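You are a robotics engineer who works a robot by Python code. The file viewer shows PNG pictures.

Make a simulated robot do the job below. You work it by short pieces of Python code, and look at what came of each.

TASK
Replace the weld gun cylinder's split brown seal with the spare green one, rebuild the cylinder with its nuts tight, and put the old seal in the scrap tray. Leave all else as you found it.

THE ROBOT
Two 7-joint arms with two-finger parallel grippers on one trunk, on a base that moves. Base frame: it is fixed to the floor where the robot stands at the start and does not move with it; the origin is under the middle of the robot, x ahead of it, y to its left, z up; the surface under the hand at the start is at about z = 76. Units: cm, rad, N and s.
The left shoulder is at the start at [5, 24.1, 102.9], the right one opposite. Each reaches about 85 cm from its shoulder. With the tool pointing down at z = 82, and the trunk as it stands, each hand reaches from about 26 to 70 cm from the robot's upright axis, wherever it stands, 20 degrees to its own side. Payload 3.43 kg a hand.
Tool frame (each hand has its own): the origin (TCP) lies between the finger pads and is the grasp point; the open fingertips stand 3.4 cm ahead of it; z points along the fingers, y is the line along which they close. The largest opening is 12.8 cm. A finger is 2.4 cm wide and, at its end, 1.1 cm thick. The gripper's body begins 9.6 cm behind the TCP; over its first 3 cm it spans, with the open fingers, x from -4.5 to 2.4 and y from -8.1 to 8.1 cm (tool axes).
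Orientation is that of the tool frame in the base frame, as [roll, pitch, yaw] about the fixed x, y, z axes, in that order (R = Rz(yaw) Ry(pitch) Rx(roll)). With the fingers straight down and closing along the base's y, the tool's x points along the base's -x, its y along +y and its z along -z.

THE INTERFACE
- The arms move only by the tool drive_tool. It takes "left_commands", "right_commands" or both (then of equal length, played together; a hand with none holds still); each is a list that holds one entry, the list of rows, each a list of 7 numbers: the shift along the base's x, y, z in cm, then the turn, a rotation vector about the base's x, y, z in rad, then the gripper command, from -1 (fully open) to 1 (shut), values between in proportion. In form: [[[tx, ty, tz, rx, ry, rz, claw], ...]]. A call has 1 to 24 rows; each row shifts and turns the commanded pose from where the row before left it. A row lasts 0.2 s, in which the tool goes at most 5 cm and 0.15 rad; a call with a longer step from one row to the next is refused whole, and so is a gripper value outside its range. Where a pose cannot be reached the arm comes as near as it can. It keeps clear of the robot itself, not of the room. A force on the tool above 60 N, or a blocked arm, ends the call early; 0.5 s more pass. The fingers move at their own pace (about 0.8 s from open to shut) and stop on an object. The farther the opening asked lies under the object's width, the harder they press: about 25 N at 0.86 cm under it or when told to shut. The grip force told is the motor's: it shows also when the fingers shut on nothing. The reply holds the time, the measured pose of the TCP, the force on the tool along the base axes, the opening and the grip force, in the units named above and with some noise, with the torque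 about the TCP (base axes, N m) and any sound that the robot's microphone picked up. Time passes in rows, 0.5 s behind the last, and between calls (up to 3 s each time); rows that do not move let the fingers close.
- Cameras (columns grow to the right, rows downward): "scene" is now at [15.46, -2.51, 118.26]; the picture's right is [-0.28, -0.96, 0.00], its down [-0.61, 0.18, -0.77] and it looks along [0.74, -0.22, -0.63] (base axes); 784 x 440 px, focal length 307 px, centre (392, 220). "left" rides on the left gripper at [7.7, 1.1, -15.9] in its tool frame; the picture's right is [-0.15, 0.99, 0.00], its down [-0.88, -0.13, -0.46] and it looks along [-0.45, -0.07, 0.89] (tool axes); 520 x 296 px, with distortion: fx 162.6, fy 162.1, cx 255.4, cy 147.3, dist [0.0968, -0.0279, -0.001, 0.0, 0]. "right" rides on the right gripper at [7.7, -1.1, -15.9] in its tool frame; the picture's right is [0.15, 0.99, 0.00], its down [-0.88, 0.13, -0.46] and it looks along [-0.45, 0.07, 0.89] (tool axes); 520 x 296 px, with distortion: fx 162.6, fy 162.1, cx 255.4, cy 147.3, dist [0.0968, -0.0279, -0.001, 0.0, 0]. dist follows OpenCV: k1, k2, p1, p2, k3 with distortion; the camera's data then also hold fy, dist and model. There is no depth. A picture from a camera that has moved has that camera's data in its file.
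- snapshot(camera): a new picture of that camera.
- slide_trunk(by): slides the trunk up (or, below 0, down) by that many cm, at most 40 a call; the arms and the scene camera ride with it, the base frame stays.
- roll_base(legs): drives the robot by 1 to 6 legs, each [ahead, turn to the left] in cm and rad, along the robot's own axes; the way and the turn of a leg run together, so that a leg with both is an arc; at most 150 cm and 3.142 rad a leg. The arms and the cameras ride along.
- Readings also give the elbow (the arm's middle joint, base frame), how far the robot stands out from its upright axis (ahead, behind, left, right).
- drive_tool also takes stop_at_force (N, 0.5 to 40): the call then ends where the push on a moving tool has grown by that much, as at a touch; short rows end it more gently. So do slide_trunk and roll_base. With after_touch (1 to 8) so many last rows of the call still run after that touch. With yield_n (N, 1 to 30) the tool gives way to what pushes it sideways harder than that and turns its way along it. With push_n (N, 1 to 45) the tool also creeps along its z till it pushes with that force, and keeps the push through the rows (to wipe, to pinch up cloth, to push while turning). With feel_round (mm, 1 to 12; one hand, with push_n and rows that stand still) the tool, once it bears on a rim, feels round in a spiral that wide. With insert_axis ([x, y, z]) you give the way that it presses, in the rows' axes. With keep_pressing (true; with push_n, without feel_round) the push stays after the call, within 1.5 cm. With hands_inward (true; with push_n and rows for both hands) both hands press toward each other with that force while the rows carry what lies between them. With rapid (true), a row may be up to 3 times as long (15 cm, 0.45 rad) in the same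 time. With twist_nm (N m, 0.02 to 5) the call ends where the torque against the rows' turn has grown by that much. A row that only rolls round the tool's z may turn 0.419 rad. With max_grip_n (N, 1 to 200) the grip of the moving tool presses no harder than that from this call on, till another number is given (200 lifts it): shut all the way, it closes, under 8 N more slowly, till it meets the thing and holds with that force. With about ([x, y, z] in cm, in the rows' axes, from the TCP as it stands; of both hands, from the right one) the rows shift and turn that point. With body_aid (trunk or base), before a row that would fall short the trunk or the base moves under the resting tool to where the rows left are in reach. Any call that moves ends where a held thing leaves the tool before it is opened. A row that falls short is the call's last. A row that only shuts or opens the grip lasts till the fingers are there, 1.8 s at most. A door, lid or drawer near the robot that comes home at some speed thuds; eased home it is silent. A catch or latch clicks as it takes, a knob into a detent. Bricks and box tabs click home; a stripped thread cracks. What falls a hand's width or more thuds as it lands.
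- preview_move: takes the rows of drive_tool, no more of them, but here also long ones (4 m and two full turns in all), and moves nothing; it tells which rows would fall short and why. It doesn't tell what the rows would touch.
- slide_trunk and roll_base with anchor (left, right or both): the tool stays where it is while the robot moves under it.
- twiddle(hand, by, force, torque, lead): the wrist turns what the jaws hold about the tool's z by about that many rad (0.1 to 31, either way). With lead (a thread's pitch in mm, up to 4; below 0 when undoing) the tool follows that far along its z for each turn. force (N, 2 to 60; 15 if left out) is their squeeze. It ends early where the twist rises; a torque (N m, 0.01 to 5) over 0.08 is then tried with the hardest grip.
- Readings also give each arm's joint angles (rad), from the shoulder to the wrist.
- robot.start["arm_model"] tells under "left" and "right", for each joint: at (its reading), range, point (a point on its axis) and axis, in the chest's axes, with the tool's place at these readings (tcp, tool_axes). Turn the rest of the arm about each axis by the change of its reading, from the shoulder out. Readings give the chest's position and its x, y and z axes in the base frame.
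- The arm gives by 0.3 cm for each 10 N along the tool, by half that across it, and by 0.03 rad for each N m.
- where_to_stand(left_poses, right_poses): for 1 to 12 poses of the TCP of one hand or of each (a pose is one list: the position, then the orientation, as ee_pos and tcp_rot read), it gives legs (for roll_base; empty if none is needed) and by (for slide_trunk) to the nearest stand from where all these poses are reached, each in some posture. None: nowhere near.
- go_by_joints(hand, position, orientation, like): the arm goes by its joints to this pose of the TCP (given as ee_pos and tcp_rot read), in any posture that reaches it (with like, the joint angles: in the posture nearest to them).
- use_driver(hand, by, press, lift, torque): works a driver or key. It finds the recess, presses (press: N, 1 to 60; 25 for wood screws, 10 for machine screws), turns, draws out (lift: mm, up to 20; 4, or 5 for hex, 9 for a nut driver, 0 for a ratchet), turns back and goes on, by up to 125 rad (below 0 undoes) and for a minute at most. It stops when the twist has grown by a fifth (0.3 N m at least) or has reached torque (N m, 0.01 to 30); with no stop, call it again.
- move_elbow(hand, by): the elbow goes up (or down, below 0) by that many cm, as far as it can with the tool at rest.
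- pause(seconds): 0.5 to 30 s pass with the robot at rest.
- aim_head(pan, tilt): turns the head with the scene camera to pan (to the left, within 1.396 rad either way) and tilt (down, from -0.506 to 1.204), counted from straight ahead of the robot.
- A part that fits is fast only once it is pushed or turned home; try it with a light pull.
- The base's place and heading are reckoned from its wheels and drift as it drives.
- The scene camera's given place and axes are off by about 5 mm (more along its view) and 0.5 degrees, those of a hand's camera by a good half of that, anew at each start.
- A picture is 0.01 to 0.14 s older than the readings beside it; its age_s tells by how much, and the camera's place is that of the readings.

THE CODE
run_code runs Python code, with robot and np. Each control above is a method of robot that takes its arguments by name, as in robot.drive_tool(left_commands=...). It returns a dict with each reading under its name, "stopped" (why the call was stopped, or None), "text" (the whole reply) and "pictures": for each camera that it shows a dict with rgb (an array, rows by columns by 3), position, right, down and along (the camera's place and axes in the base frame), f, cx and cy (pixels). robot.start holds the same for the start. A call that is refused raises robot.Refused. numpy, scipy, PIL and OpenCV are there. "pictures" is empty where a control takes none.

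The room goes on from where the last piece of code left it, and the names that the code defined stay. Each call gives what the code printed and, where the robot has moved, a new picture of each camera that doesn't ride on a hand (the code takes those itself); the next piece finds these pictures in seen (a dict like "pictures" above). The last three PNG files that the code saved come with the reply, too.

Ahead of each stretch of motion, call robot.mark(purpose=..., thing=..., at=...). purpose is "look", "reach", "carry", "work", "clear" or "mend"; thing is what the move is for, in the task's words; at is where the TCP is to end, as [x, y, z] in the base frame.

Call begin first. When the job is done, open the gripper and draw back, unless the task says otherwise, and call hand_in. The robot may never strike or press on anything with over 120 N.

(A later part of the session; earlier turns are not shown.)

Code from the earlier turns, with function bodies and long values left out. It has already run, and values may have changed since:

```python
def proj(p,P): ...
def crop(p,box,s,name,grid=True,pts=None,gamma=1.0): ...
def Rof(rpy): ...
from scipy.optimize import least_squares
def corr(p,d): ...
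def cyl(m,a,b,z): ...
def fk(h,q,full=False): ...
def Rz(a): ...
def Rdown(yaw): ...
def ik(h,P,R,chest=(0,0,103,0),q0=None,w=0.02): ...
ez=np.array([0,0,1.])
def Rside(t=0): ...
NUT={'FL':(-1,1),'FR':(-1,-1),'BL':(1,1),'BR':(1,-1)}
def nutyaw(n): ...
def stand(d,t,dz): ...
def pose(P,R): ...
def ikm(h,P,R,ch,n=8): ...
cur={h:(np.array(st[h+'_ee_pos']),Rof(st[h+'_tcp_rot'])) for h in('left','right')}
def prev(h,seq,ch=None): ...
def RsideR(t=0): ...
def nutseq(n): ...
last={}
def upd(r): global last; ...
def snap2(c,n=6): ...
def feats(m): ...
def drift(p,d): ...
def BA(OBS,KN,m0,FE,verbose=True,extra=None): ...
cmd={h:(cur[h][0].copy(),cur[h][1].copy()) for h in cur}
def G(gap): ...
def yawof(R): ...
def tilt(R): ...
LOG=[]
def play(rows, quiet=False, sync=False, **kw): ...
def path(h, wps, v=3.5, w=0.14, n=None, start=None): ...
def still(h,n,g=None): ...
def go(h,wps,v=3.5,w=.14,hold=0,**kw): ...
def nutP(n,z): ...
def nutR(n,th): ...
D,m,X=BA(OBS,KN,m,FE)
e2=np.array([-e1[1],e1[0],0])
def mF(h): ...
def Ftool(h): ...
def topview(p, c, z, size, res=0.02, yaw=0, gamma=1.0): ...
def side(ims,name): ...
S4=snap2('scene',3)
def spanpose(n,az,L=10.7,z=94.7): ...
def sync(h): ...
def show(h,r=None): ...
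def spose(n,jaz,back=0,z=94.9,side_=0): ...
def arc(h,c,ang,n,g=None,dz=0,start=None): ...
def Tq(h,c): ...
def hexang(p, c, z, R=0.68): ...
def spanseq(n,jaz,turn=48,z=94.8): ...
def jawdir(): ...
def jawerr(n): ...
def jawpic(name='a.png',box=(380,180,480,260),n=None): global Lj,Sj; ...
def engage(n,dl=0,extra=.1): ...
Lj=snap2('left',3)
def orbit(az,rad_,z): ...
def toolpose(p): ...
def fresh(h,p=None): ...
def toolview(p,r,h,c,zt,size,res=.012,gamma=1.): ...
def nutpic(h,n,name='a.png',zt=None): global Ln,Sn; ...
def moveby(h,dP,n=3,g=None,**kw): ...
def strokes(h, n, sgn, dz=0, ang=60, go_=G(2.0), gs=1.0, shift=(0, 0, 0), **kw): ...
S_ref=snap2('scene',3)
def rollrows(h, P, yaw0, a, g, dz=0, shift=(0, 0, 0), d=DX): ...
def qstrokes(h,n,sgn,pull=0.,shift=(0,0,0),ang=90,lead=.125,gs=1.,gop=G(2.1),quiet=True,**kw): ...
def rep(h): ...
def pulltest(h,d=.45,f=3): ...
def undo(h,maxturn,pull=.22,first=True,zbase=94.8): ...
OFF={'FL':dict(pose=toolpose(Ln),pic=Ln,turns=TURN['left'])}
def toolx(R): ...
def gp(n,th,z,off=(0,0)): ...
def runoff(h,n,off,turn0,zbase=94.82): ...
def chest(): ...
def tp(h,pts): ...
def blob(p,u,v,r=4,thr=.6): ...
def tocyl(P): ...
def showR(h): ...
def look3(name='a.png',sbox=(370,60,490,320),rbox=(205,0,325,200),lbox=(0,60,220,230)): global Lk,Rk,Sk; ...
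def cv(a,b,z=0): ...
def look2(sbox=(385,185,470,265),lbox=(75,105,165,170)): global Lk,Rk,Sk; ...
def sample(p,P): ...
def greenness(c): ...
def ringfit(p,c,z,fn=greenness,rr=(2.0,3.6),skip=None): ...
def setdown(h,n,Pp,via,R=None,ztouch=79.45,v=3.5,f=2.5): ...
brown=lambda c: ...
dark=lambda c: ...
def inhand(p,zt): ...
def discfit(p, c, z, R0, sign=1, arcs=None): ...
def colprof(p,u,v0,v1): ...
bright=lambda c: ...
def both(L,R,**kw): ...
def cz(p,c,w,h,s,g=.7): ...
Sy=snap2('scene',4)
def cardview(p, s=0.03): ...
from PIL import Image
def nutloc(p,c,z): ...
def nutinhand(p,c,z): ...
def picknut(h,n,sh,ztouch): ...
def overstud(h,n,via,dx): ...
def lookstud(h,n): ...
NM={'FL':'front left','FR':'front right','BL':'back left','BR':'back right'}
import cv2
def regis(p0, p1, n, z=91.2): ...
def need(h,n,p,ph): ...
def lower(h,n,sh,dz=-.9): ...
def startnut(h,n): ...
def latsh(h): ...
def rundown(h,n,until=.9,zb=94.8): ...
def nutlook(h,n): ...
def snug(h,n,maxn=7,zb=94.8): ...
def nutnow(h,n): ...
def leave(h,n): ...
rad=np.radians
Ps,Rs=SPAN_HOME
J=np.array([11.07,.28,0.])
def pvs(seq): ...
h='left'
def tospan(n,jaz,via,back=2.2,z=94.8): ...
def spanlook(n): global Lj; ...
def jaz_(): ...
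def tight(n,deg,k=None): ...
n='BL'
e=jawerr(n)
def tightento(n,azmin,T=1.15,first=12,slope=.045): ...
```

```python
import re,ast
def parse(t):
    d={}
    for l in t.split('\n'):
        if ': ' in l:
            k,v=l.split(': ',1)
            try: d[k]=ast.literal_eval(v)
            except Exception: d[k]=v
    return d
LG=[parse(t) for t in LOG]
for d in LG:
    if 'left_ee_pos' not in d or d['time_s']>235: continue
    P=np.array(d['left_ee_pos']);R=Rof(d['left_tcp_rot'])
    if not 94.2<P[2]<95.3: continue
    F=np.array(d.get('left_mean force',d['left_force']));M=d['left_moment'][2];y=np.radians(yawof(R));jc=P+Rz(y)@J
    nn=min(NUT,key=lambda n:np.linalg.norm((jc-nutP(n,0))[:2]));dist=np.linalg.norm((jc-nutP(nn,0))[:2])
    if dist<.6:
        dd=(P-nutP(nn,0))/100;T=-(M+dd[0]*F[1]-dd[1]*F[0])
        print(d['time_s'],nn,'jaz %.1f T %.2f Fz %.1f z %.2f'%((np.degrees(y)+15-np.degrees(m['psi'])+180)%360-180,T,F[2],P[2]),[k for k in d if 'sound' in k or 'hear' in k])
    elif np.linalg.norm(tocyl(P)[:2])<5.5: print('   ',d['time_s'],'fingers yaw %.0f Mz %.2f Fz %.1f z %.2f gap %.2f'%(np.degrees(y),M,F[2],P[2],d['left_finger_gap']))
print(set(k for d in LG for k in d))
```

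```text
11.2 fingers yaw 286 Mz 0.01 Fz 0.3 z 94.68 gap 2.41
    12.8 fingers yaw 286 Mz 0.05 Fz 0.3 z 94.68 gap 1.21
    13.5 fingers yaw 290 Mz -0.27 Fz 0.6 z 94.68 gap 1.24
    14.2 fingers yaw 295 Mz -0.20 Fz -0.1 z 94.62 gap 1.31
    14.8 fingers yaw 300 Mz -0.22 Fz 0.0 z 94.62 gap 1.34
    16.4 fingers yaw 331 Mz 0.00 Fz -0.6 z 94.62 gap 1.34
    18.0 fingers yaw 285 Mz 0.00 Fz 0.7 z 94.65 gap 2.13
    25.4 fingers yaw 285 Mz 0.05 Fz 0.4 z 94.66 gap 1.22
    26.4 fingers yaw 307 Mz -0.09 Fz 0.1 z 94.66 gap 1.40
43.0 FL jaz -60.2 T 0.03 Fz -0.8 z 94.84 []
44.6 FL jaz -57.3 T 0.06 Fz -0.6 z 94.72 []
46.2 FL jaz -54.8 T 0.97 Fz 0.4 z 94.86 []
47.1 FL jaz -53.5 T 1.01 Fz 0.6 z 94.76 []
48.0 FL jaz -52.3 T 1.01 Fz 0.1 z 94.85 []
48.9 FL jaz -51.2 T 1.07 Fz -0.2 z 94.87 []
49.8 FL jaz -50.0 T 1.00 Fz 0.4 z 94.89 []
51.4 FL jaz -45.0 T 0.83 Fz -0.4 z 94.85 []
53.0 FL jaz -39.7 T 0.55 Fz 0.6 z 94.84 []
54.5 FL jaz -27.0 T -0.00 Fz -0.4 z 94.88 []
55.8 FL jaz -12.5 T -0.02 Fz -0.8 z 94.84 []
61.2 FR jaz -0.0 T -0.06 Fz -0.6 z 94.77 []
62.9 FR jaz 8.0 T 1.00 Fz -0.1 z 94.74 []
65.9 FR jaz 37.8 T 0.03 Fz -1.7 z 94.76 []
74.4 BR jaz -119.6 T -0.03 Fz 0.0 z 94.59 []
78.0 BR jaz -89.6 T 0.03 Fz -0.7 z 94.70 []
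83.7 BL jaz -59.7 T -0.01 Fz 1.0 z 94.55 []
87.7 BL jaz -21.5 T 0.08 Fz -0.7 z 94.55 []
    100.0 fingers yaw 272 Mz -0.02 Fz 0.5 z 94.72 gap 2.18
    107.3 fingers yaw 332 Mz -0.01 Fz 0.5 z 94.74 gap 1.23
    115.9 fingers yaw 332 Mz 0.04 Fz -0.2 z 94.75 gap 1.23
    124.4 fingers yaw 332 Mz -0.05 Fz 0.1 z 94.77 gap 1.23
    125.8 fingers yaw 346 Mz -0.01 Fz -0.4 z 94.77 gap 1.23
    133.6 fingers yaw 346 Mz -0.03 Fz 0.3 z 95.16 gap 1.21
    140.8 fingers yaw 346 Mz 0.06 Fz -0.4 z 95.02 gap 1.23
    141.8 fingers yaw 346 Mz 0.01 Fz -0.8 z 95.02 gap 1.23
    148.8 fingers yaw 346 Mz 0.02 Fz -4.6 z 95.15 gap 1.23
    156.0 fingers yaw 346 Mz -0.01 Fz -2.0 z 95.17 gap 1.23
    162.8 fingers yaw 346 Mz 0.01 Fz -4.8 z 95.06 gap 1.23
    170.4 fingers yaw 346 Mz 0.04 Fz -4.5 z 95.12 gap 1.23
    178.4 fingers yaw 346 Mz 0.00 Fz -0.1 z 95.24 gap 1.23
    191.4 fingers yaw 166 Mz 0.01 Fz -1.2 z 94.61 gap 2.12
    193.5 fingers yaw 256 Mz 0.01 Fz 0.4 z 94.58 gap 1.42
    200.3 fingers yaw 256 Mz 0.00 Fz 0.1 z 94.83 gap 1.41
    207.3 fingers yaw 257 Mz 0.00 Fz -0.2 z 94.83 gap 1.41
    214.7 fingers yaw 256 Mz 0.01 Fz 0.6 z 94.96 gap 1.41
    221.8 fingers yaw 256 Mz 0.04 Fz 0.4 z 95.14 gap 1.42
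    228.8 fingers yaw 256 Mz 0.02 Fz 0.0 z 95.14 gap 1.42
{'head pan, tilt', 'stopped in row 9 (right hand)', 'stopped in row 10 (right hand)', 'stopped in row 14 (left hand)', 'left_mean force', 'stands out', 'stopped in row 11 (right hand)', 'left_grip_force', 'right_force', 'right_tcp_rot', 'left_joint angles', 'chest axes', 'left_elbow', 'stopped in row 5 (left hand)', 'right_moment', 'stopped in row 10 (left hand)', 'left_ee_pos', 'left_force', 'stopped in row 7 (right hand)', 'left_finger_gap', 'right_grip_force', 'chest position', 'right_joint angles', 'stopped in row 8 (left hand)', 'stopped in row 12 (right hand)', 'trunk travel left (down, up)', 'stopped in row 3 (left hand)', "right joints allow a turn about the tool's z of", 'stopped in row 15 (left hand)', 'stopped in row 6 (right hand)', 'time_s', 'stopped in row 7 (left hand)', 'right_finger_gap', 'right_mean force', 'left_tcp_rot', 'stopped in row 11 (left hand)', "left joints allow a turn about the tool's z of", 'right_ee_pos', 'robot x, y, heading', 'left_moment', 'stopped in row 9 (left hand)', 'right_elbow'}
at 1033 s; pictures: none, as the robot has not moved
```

```python
Sz=snap2('scene',8)
for nm in('S1','S2','S3','S4','S5','S8','S_ref'): print(nm,globals()[nm]['position'],globals()[nm]['along'])
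print(Sz['position'],Sz['along'])
def fv(p,n):
    # upright plane through the stud, facing the robot
    res=.008;bs=np.arange(1.3,-1.3,-res);zs=np.arange(93,89,-res);B,Z=np.meshgrid(bs,zs);c=nutP(n,0)
    P=c[None,:]+B.ravel()[:,None]*e2+Z.ravel()[:,None]*ez
    uv=proj(corr(p,D['scene']),P).astype(np.float32).reshape(B.shape+(2,))
    return Image.fromarray(cv2.remap(p['rgb'].astype(np.uint8),uv[...,0],uv[...,1],cv2.INTER_CUBIC))
side([fv(S4,'FR'),fv(Sz,'FR'),fv(S4,'BR'),fv(Sz,'BR')],'a.png')
side([fv(S4,'FL'),fv(Sz,'FL'),fv(S4,'BL'),fv(Sz,'BL')],'b.png')
```

```text
S1 [ 23.12  -3.85 117.95] [ 0.74 -0.15 -0.66]
S2 [ 23.13  -3.85 117.97] [ 0.74 -0.15 -0.66]
S3 [ 23.12  -3.85 117.97] [ 0.74 -0.15 -0.66]
S4 [ 23.12  -3.85 118.07] [ 0.74 -0.15 -0.66]
S5 [ 23.12  -3.85 118.05] [ 0.74 -0.15 -0.66]
S8 [ 23.12  -3.85 118.13] [ 0.74 -0.15 -0.66]
S_ref [ 23.1   -3.84 118.01] [ 0.74 -0.15 -0.66]
[ 23.11  -3.85 117.88] [ 0.74 -0.15 -0.66]
at 1041 s; pictures: a.png, b.png
```

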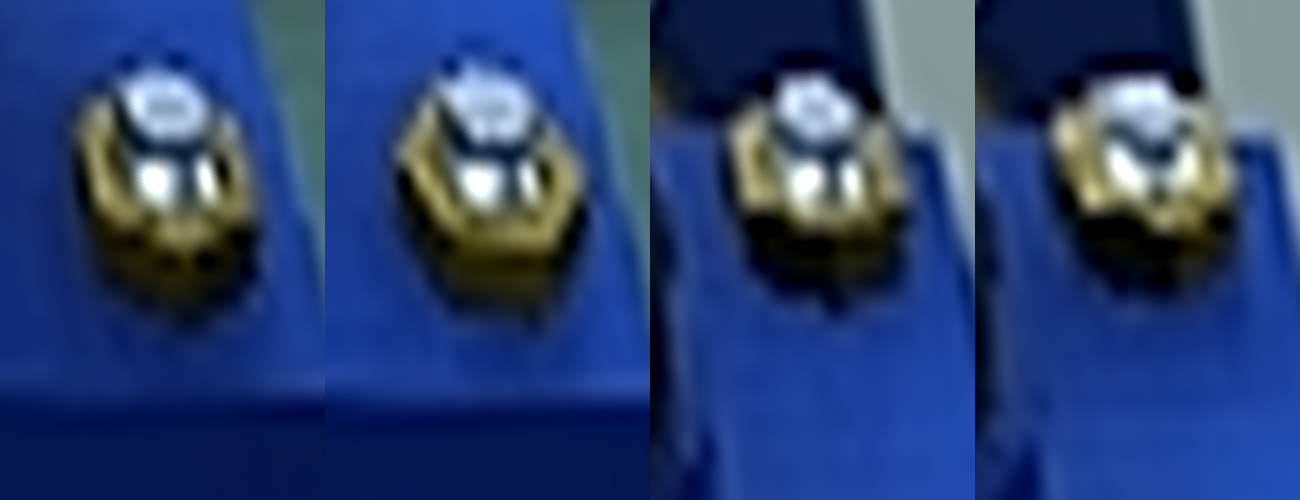

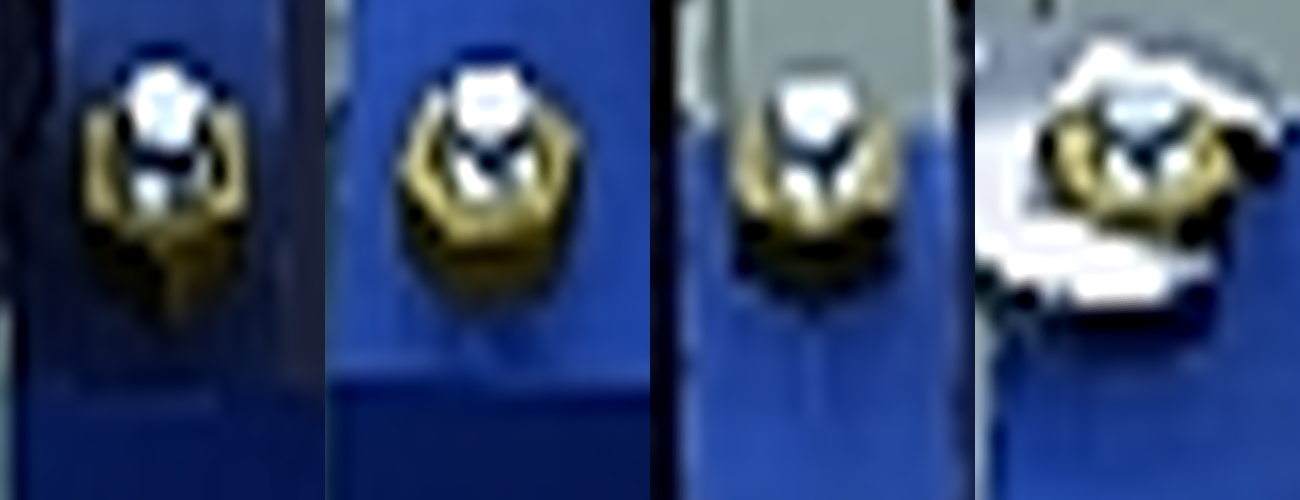

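```python
print({n:OFF[n]['turns'] for n in OFF})
def reset(n,deg=60,lash=3.,back=2.1):
    a0=(yawof(cmd[h][1])+15-np.degrees(m['psi'])+180)%360-180+lash
    c=cmd[h][0]+Rz(np.radians(yawof(cmd[h][1])))@J;off=c-nutP(n,0);z=cmd[h][0][2]
    def sp(a,b,k=1): P,R=spose(n,a,b,z);return P+np.r_[off[:2],0]*k,R,1.
    r=go(h,[sp(a0,0),sp(a0,back*.6),sp(a0+4,back+.1),sp(a0+deg/2,back+.3,.5),sp(a0+deg,back,0)],hold=1,quiet=True,v=2.5);showR(h)
    spanlook(n)
reset('BL')
```

```text
{'FL': 5.165, 'BL': 5.1, 'BR': 5.08, 'FR': 5.1}
t1046.9 l cyl[-3.29 15.17 94.59] dP[-0.07  0.48 -0.07] dR[1.01 0.28 1.51] Fcyl[-1.99 12.38  1.  ] Mcyl[ 0.36 -0.    0.53] gap1.25 gf25.0  
cam [-3.32 15.18 94.74] jaw az -47.13952184046104 err [ 2.44 -0.62]
code37:6: RuntimeWarning: divide by zero encountered in divide
  w=np.clip(y/np.percentile(y,88),0,1); n=w.shape[0]
code37:6: RuntimeWarning: invalid value encountered in divide
  w=np.clip(y/np.percentile(y,88),0,1); n=w.shape[0]
Traceback (most recent call last):
  File "code145", line 8, in reset
    spanlook(n)
    ~~~~~~~~^^^
  File "code140", line 11, in spanlook
    q=corr(Lj,D[h]);hx=hexang(q,nutP(n,0),91.8);print('hex',hx)
                       ~~~~~~^^^^^^^^^^^^^^^^^^
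  File "code37", line 12, in hexang
    s=min((least_squares(f,[0,0,t,.66,1]) for t in (0,.35,.7)),key=lambda s:s.cost).x
      ~~~^^^^^^^^^^^^^^^^^^^^^^^^^^^^^^^^^^^^^^^^^^^^^^^^^^^^^^^^^^^^^^^^^^^^^^^^^^
  File "code37", line 12, in <genexpr>
    s=min((least_squares(f,[0,0,t,.66,1]) for t in (0,.35,.7)),key=lambda s:s.cost).x
           ~~~~~~~~~~~~~^^^^^^^^^^^^^^^^^
ValueError: Residuals are not finite in the initial point.
at 1050 s; pictures: scene, a.png
```

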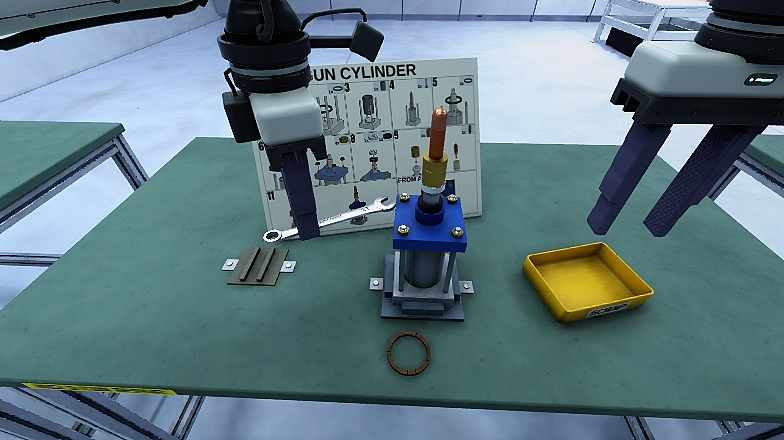

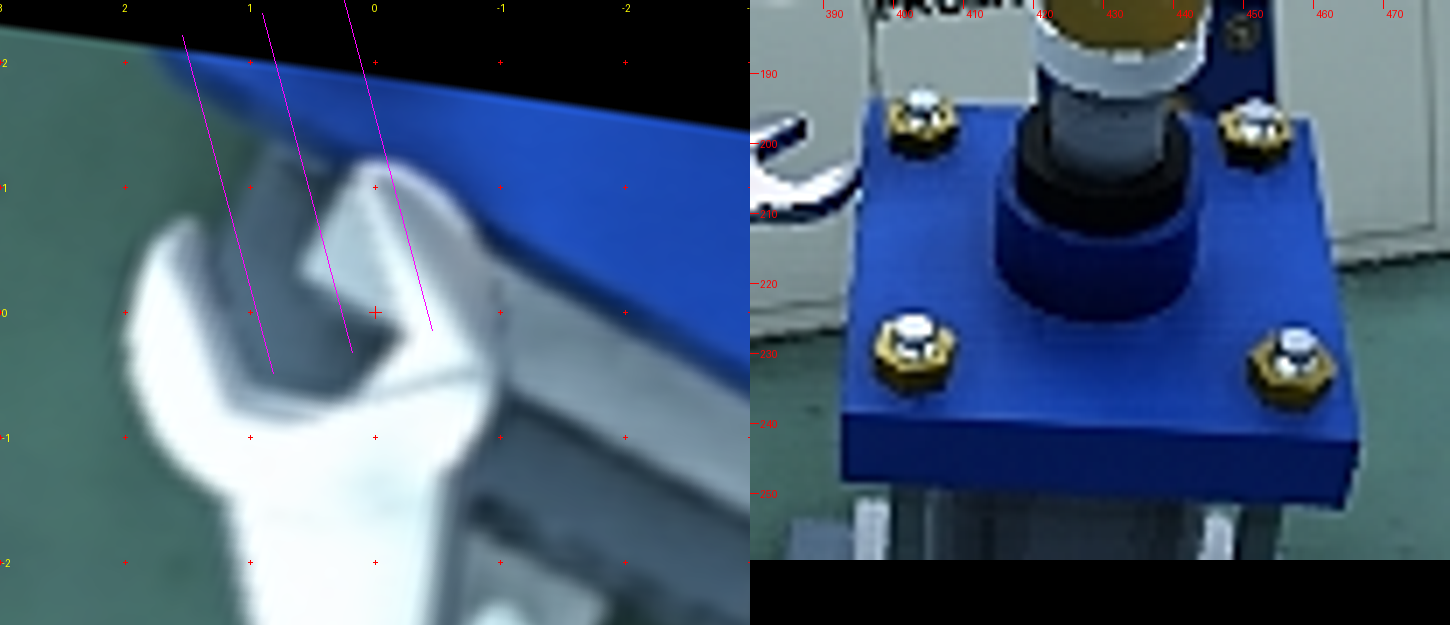

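```python
Pt=cmd[h][0]+cv(0,.75,0)
robot.mark(purpose='mend',thing='spanner',at=[float(x) for x in Pt+[0,0,.45]])
r=go(h,[(Pt,None,1.),(Pt+[0,0,.45],None,1.)],hold=2,quiet=True);showR(h)
jawpic('a.png');fresh(h,Lj);print('cam',tocyl(cur[h][0]),jawerr('BL'))
side([cz(S_ref,cyl(m,0,0,86),55,70,5),cz(Sj,cyl(m,0,0,86),55,70,5)],'b.png')
crop(Sj,(250,170,410,260),8,'c.png',pts=None)
```

```text
t1051.8 l cyl[-3.21 15.36 95.06] dP[ 0.01 -0.08 -0.05] dR[0.01 0.24 0.02] Fcyl[-0.45 -0.24 -0.65] Mcyl[ 0.03 -0.    0.04] gap1.24 gf25.0  
cam [-3.38 15.35 95.31] [ 2.7  -0.32]
at 1052 s; pictures: scene, a.png, b.png, c.png
```

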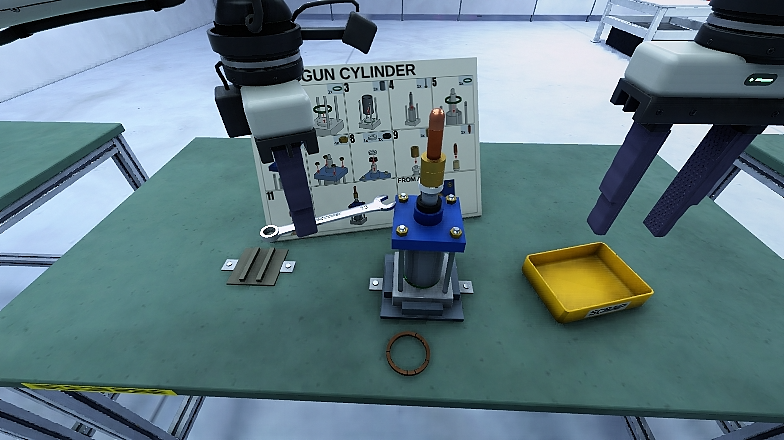

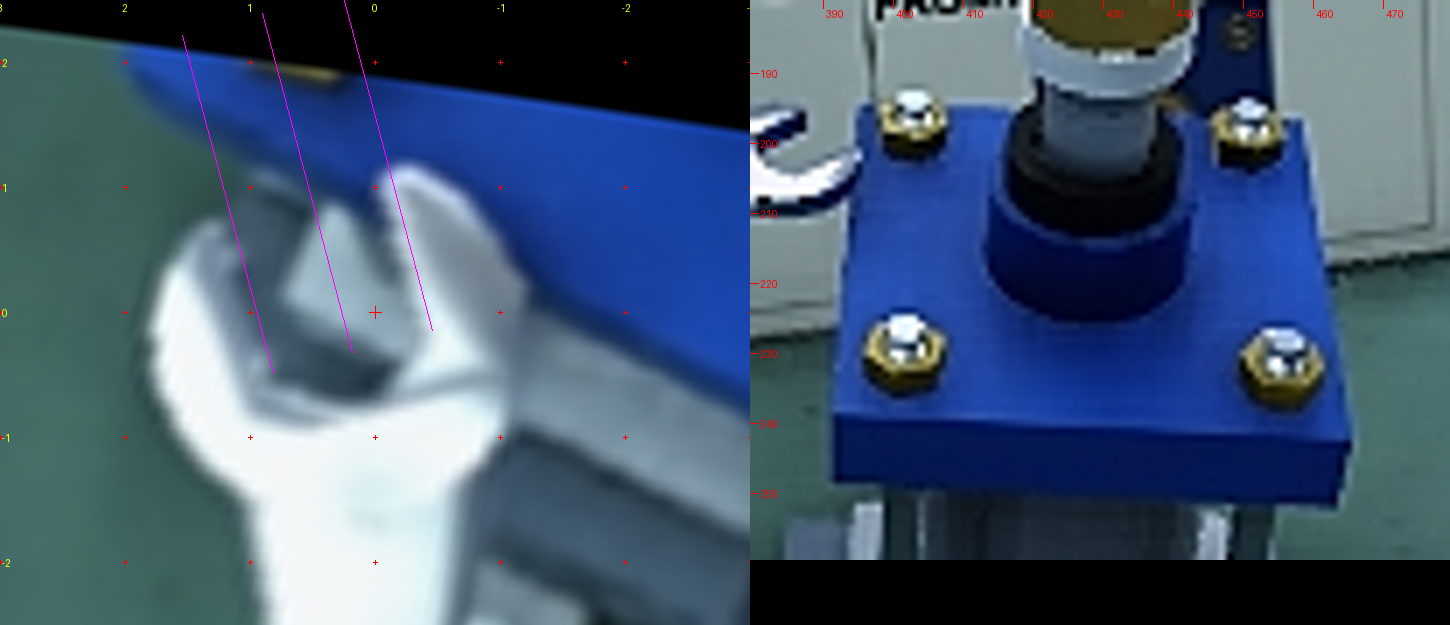

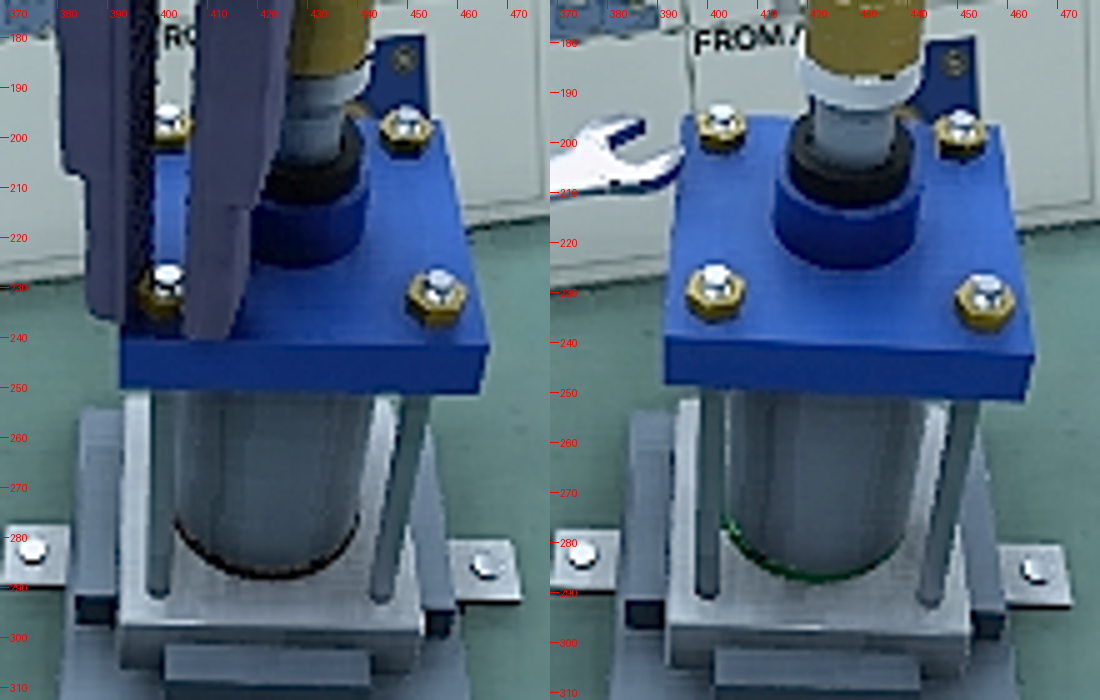

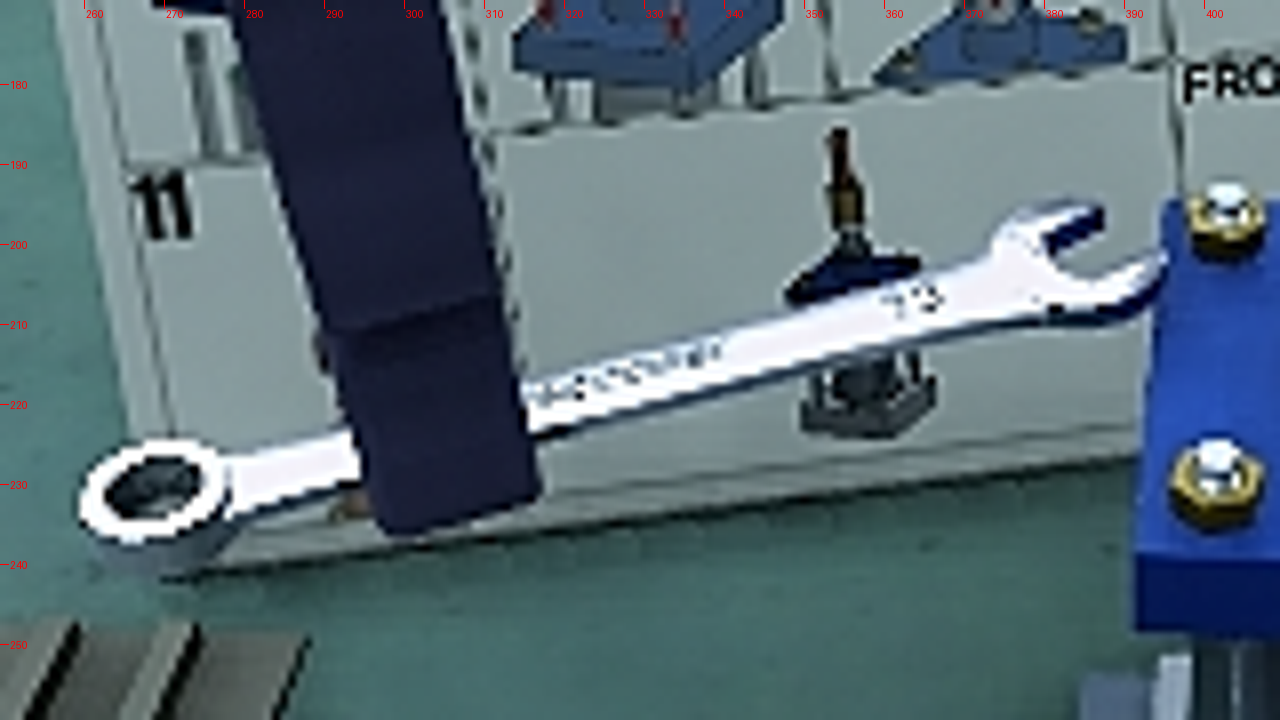

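```python
from scipy.ndimage import map_coordinates
def edgefit(p,A,B,feat,t0=.08,t1=.92,w=3.,n=50):
    q=corr(p,D[p['cam']]);a,b=proj(q,np.array([A,B]));d=(b-a)/np.linalg.norm(b-a);nr=np.array([-d[1],d[0]])
    ts=np.linspace(t0,t1,n);pts=proj(q,A[None]+ts[:,None]*(B-A)[None]);s=np.arange(-w,w+.01,.1);out=[]
    for t,c in zip(ts,pts):
        X=c[None]+s[:,None]*nr;pr=map_coordinates(feat,[X[:,1],X[:,0]],order=1)
        lo,hi=pr[:6].mean(),pr[-6:].mean()
        out.append((t,w-((pr-lo)/(hi-lo+1e-9)).sum()*.1+.05,abs(hi-lo),*c))
    return np.array(out),nr
hc=4.49
def capedges(p,segs=None):
    I=p['rgb'].astype(float);bl=I[...,2]-I[...,0];lum=I[...,1]
    C=lambda a,b,z:cyl(m,a*hc,b*hc,z);zt=91.15
    E={'front':(C(-1,1,zt),C(-1,-1,zt),lum),'frontlow':(C(-1,1,zt-1.8),C(-1,-1,zt-1.8),bl),'left':(C(-1,1,zt),C(1,1,zt),bl),'right':(C(-1,-1,zt),C(1,-1,zt),bl),'back':(C(1,1,zt),C(1,-1,zt),bl),
       'basefront':(cyl(m,-4.49,4.49,79.2),cyl(m,-4.49,-4.49,79.2),lum)}
    res={}
    for k,(A,B,f) in E.items():
        o,nr=edgefit(p,A,B,f,.03,.97);ok=o[:,2]>.6*np.percentile(o[:,2],70)
        if k=='back': ok&=(np.abs(o[:,0]-.25)<.04)|(o[:,0]>.95)
        if ok.sum()<3: continue
        s=least_squares(lambda x:x[0]+(x[1]-x[0])*o[ok,0]-o[ok,1],[0,0],loss='cauchy',f_scale=.2).x
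        res[k]=np.round(s,2)
    return res
Sz=snap2('scene',8)
for nm in('S1','S2','S3','S4','S5','S_ref','Sa','S9','Sy','Sz'):
    p=globals()[nm];p.setdefault('cam','scene');p2=dict(p,position=Sz['position']);print(nm,capedges(p2))
side([crop(Sy,(385,185,475,310),6,None),crop(Sz,(385,185,475,310),6,None)],'a.png')
Rw=snap2('right',6);cz(Rw,cyl(m,0,0,88),50,50,9).save('b.png')
```

```text
S1 {'front': array([0.61, 0.63]), 'frontlow': array([0.21, 0.28]), 'left': array([-0.06,  0.17]), 'right': array([0.29, 0.04]), 'back': array([0.7 , 0.15]), 'basefront': array([0.9 , 0.47])}
S2 {'front': array([0.78, 1.11]), 'frontlow': array([0.43, 0.34]), 'left': array([-0.28,  0.61]), 'right': array([ 0.28, -0.04]), 'basefront': array([1.07, 0.91])}
S3 {'front': array([1.33, 0.65]), 'frontlow': array([0.55, 0.19]), 'left': array([-0.12, -4.39]), 'right': array([ 0.22, -0.02]), 'basefront': array([0.85, 0.76])}
S4 {'front': array([-0.53,  2.35]), 'frontlow': array([0.81, 0.88]), 'left': array([3.5 , 0.43]), 'right': array([-0.08, -0.19]), 'back': array([1.31, 0.4 ]), 'basefront': array([1.69, 1.04])}
S5 {'front': array([1.34, 1.38]), 'frontlow': array([0.76, 0.65]), 'left': array([-0.08,  0.16]), 'right': array([-0.02, -0.2 ]), 'back': array([1.11, 0.43]), 'basefront': array([1.65, 0.76])}
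S_ref {'front': array([0.75, 0.63]), 'frontlow': array([ 0.8 , -0.02]), 'left': array([1.45, 0.71]), 'right': array([ 0.7 , -0.52]), 'back': array([1.31, 0.36]), 'basefront': array([1.76, 0.11])}
Sa {'front': array([-1.72, -0.86]), 'frontlow': array([ 0.84, -0.12]), 'left': array([ 3.44, -2.4 ]), 'right': array([-1.91,  0.07]), 'basefront': array([2.14, 1.2 ])}
S9 {'front': array([ 0.39, -0.38]), 'frontlow': array([ 0.04, -0.67]), 'left': array([ 0.48, -0.18]), 'right': array([ 1.05, -0.06]), 'back': array([ 0.12, -0.04]), 'basefront': array([ 0.85, -0.29])}
Sy {'front': array([1.36, 1.52]), 'frontlow': array([0.78, 0.97]), 'left': array([-0.29,  0.16]), 'right': array([-0.38, -0.14]), 'back': array([0.87, 1.39]), 'basefront': array([1.43, 1.16])}
Sz {'front': array([-0.32,  1.31]), 'frontlow': array([-0.48,  0.6 ]), 'left': array([-0.44,  1.17]), 'right': array([-0.19,  1.05]), 'back': array([-0.13, -0.11]), 'basefront': array([0.42, 0.47])}
at 1052 s; pictures: a.png, b.png
```

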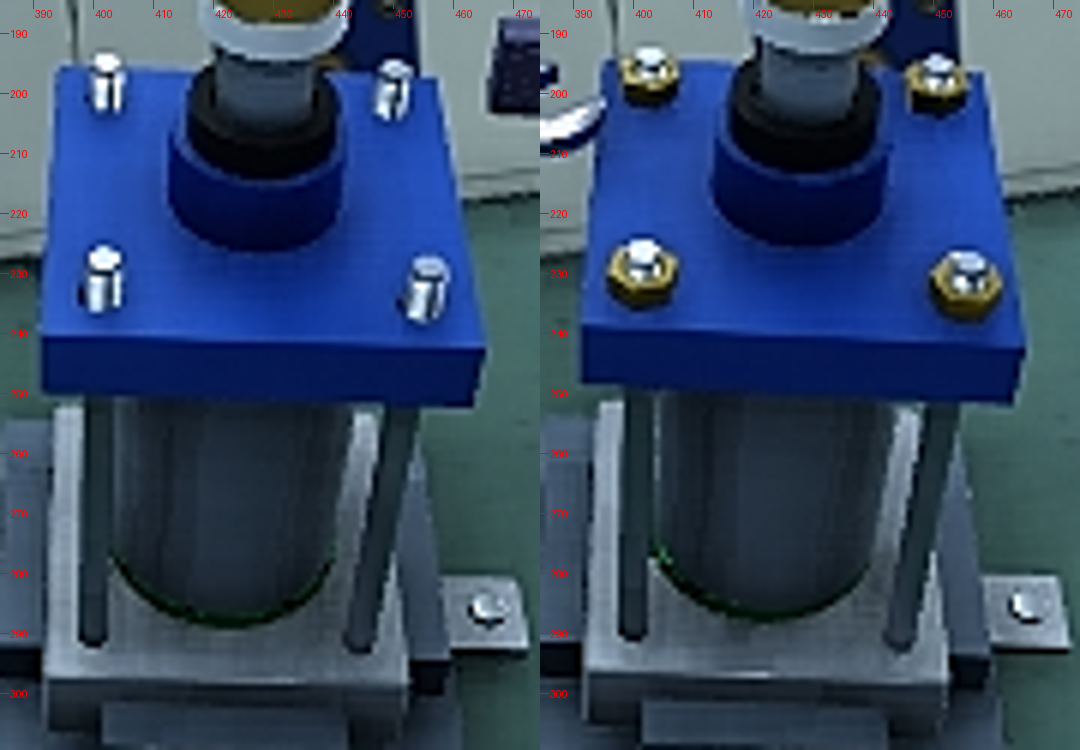

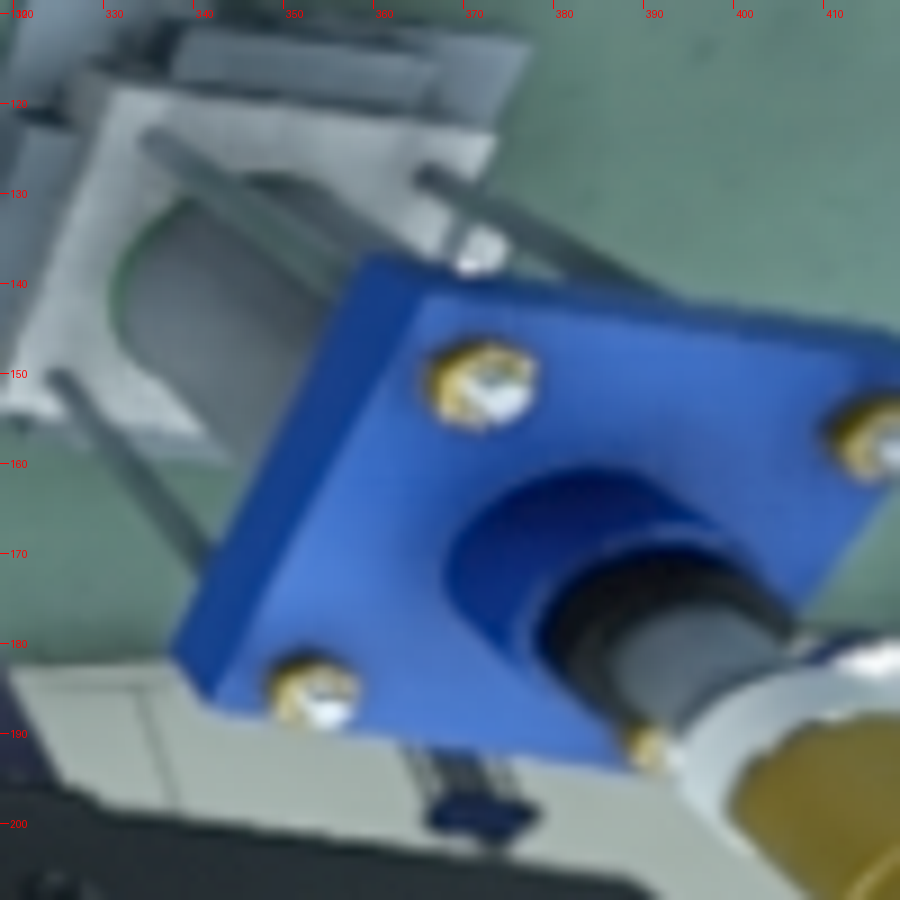

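```python
def tipz(S,P,yaw,uv,t):
    W=P+Rz(yaw)@np.r_[t,0];q=corr(S,D['scene']);zs=np.arange(90.5,93.5,.02)
    e=[np.linalg.norm(proj(q,np.r_[W[:2],z])[0]-uv) for z in zs];i=np.argmin(e);return zs[i],e[i],P[2]-zs[i]
print(tipz(Sj,cyl(m,-2.63,15.31,94.93),rad(-52.74-15)+m['psi'],np.array([397.0,201.7]),(12.17,-.25)))
P,R=toolpose(Lj);print(tipz(Sj,P,rad(yawof(R)),np.array([394.8,201.2]),(12.14,-.17)))
print(cmd[h][0],cur[h][0],last['left_ee_pos'],(yawof(cmd[h][1])+15-np.degrees(m['psi'])+180)%360-180)
print('BL now',hexang(corr(Sz,D['scene']),nutP('BL',0),91.75))
```

```text
(np.float64(91.9999999999997), np.float64(0.3362514677226805), np.float64(2.9300000000003052))
(np.float64(91.9999999999997), np.float64(0.6474896332416608), np.float64(3.3115231548962782))
[51.9   1.7  95.11] [51.73  1.64 95.31] [51.89, 1.62, 95.06] -48.75695364998478
BL now (np.float64(0.5), array([-0.04, -0.06]), np.float64(0.6))
at 1052 s; pictures: none, as the robot has not moved
```

```python
J=np.array([11.12,.35,0.]);ZS=95.2
def spanlook(n):
    global Lj
    jawpic('a.png');fresh(h,Lj);print('cam',tocyl(cur[h][0]),'jaw az %.1f'%jaz_(),'err',jawerr(n))
def engage(n,dl=0,extra=.1,f=4):
    e=jawerr(n);d,nrm=jawdir();dz=np.clip(ZS-cur['left'][0][2],-.15,.15)
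    rows=[list(d*(e[0]-1.6)/2+nrm*(e[1]+dl)/2+[0,0,dz/2])+[0,0,0,1.]]*2+[list(d*(1.6+extra)/7)+[0,0,0,1.]]*7
    r=play({'left':rows},stop_at_force=f,quiet=True);showR(h);spanlook(n);return r
n='BL'
robot.mark(purpose='work',thing='back left nut, with the spanner',at=[float(x) for x in spose(n,-100,0,95.1)[0]])
r=engage(n,-.04,.05)
```

```text
t1053.5 l cyl[-2.52 14.09 94.99] dP[0. 0. 0.] dR[0. 0. 0.] Fcyl[ 0.24 -0.15 -1.6 ] Mcyl[ 0.01  0.01 -0.05] gap1.24 gf25.0 stopped in row 5 (left hand): the force on the tool changed by as much as was as 
cam [-2.75 13.94 95.08] jaw az -48.8 err [1.16 0.1 ]
at 1057 s; pictures: scene, a.png
```

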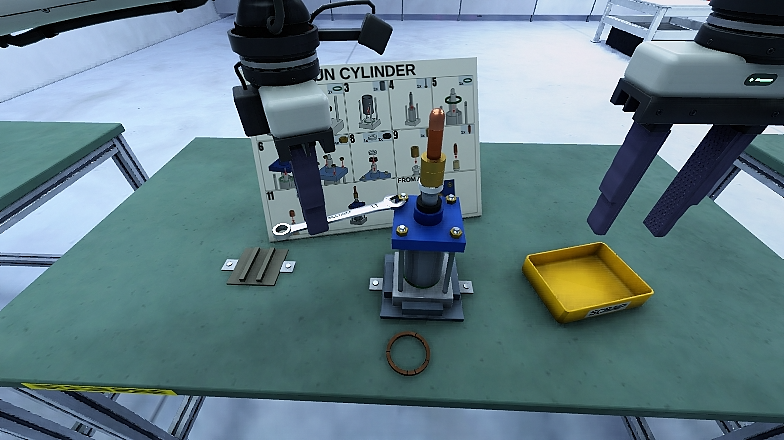

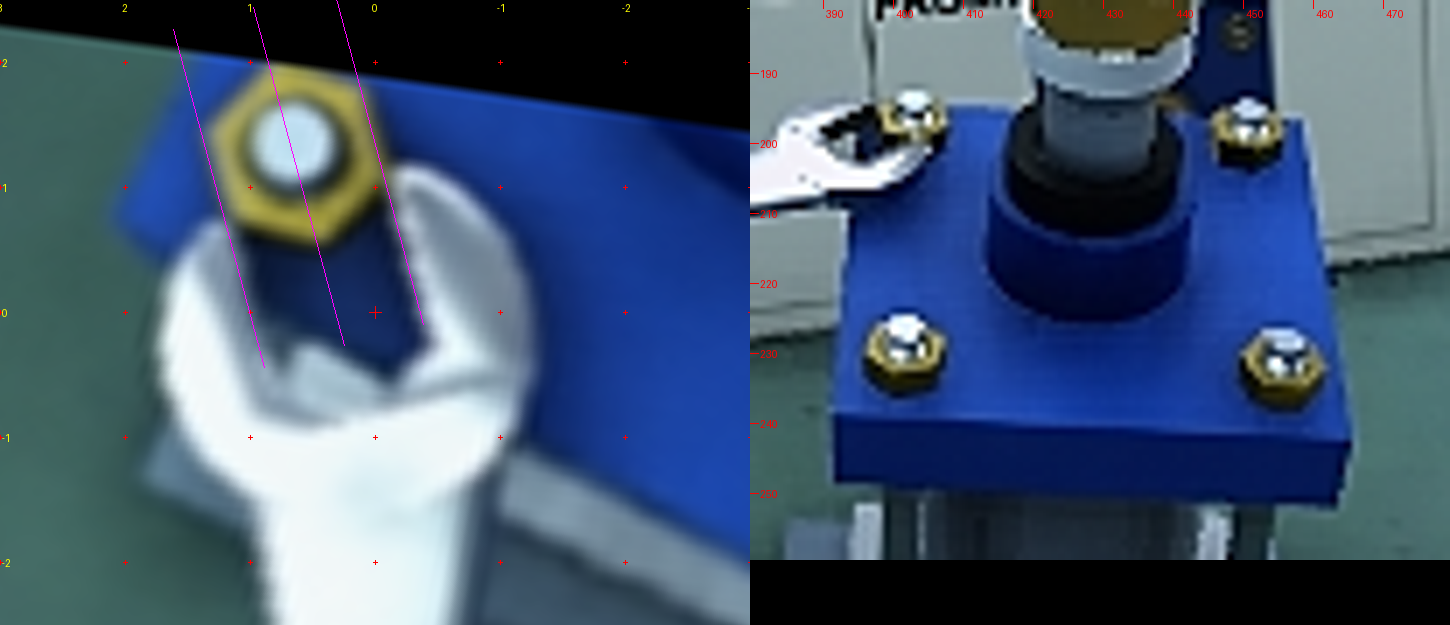

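```python
J=np.array([11.1,.31,0.])
def pushon(n,dist,dl=0,f=7):
    d,nrm=jawdir();k=max(3,int(dist/.22))
    r=play({h:[list(d*dist/k+nrm*dl*(i==0))+[0,0,0,1.] for i in range(k)]},stop_at_force=f,quiet=True);showR(h);spanlook(n);return r
pushon(n,1.2,.04)
if jawerr(n)[0]<.3:
    print(tightento('BL',-112,first=21));jawpic('b.png')
```

```text
t1061.6 l cyl[-1.83 13.16 95.02] dP[-0.13 -0.06  0.03] dR[ 0.03  0.08 -0.11] Fcyl[ 0.26 -0.66 -0.2 ] Mcyl[ 0.    0.04 -0.06] gap1.24 gf25.0  
cam [-1.87 13.17 95.18] jaw az -48.9 err [ 0.03 -0.02]
jaw az -69.9 Tq -0.25 t1068.1 l cyl[ 1.99 14.36 94.91] dP[-0.17 -0.05 -0.08] dR[ 0.13 -0.16 -0.03] Fcyl[-1.98 -0.86 -0.79] Mcyl[0.05 0.08 0.02] gap1.24 gf25.4  
jaw az -90.6 Tq -0.27 t1070.8 l cyl[ 6.02 14.3  95.  ] dP[-0.18  0.16  0.01] dR[0.03 0.11 0.29] Fcyl[-1.84 -0.63 -0.34] Mcyl[-0.08  0.04  0.08] gap1.24 gf25.2  
jaw az -111.6 Tq -0.41 t1073.7 l cyl[ 9.68 12.43 95.04] dP[-0.2  -0.03  0.05] dR[0.18 0.15 0.26] Fcyl[-3.08  1.43 -0.31] Mcyl[0.02 0.19 0.04] gap1.24 gf25.1  
('end of stroke', [(np.float64(-48.85437761160375), np.float64(-0.052020635284816416)), (np.float64(-69.87882390487351), np.float64(0.2505074846830924)), (np.float64(-90.56260030909618), np.float64(0.265848297696828)), (np.float64(-111.59015139039741), np.float64(0.4119293346066448))])
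at 1077 s; pictures: scene, a.png, b.png
```

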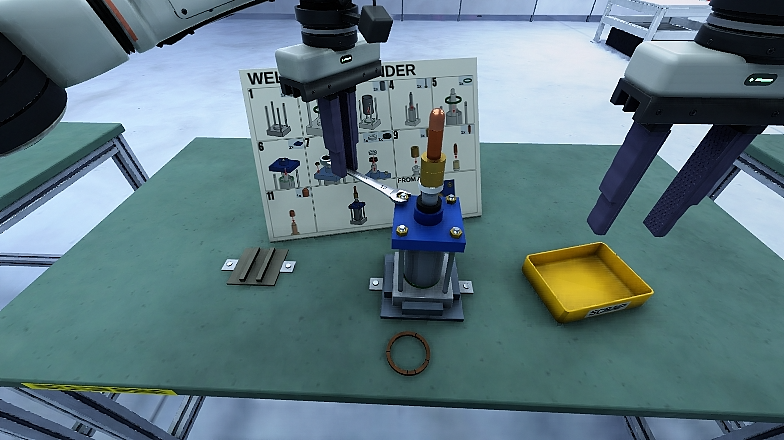

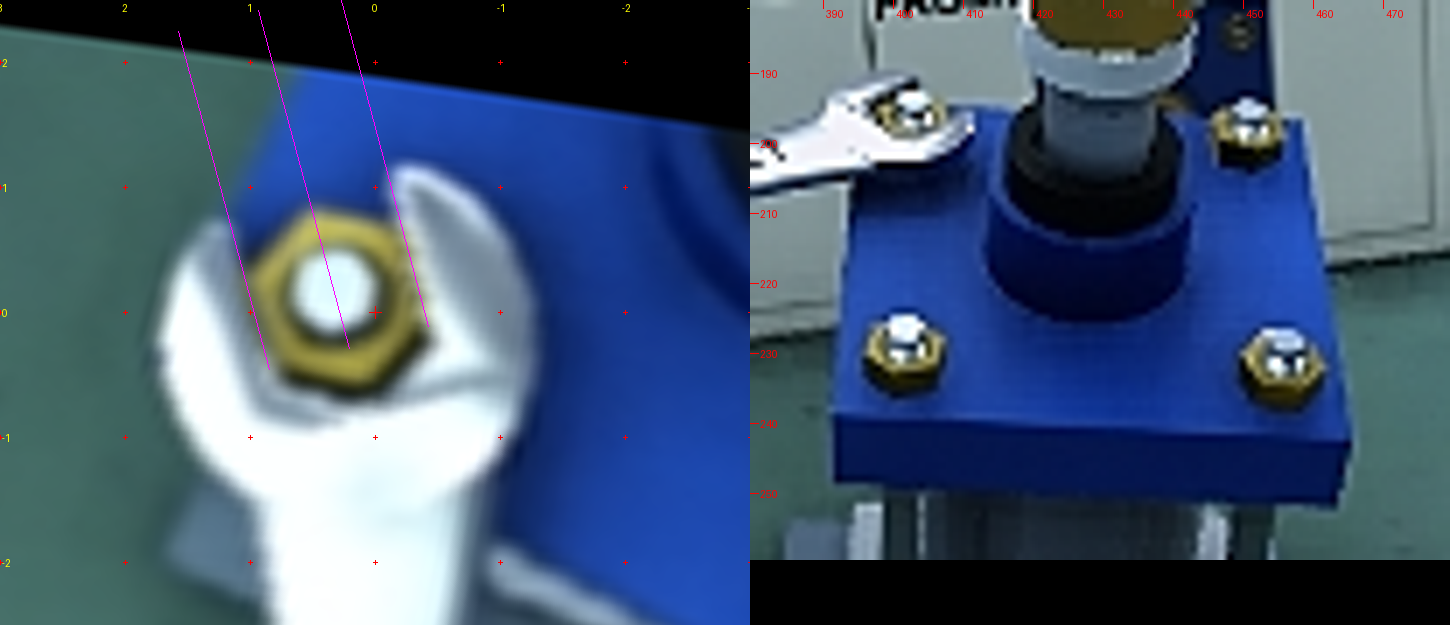

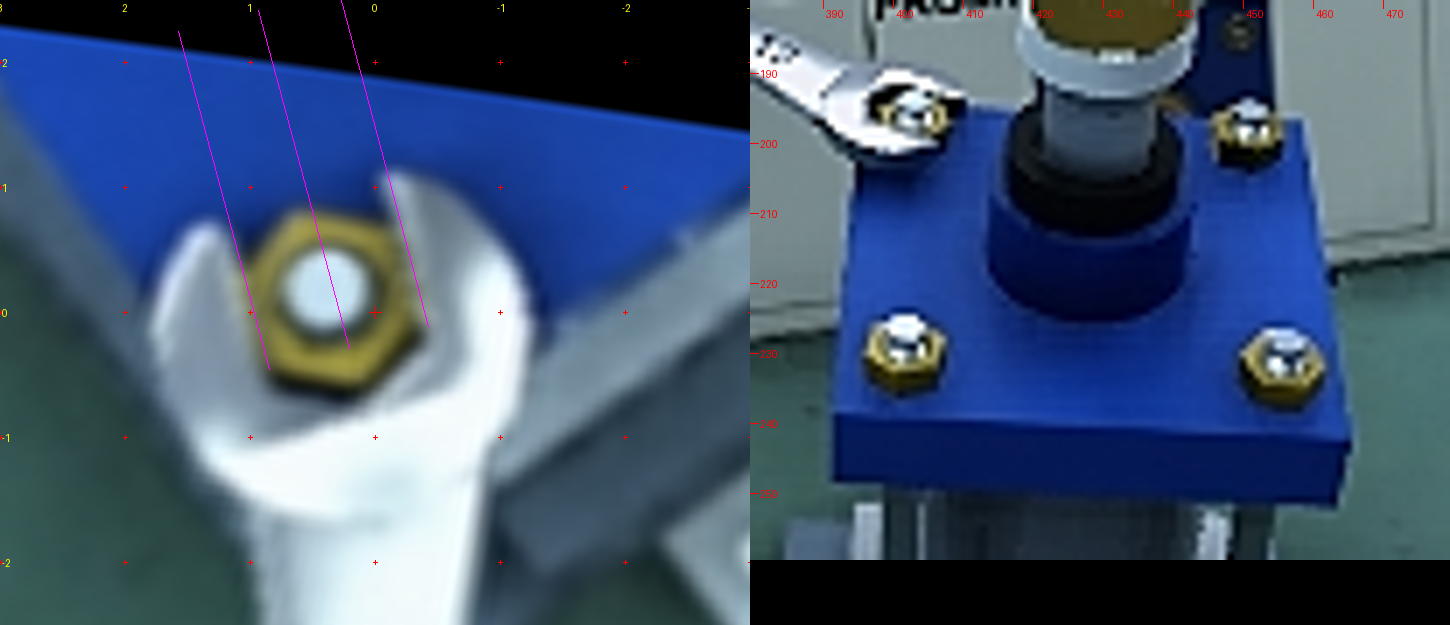

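```python
print(prev(h,[spose('BL',a,0,95.) for a in(-116,-122,-128,-134,-140,-146)])['text'][:300])
def tight(n,deg,k=None,dz=0):
    c=cmd[h][0]+Rz(np.radians(yawof(cmd[h][1])))@J
    r=play({h:arc(h,c,-np.radians(deg),k or max(2,int(round(deg/2.5))),dz=dz)+still(h,3,1.)},quiet=True,stop_at_force=17)
    print(f"jaw az {jaz_():.1f} Tq {Tq(h,nutP(n,0)):.2f}",end=' ');showR(h);return r
r=tight('BL',9,dz=-.15);jawpic('a.png')
```

```text
every row is in reach
jaw az -120.6 Tq -0.47 t1082.2 l cyl[11.01 11.44 94.84] dP[-0.2  0.1  0. ] dR[-0.16  0.    0.21] Fcyl[-1.68  2.2   2.07] Mcyl[-0.06  0.16  0.16] gap1.24 gf25.0
at 1082 s; pictures: scene, a.png
```

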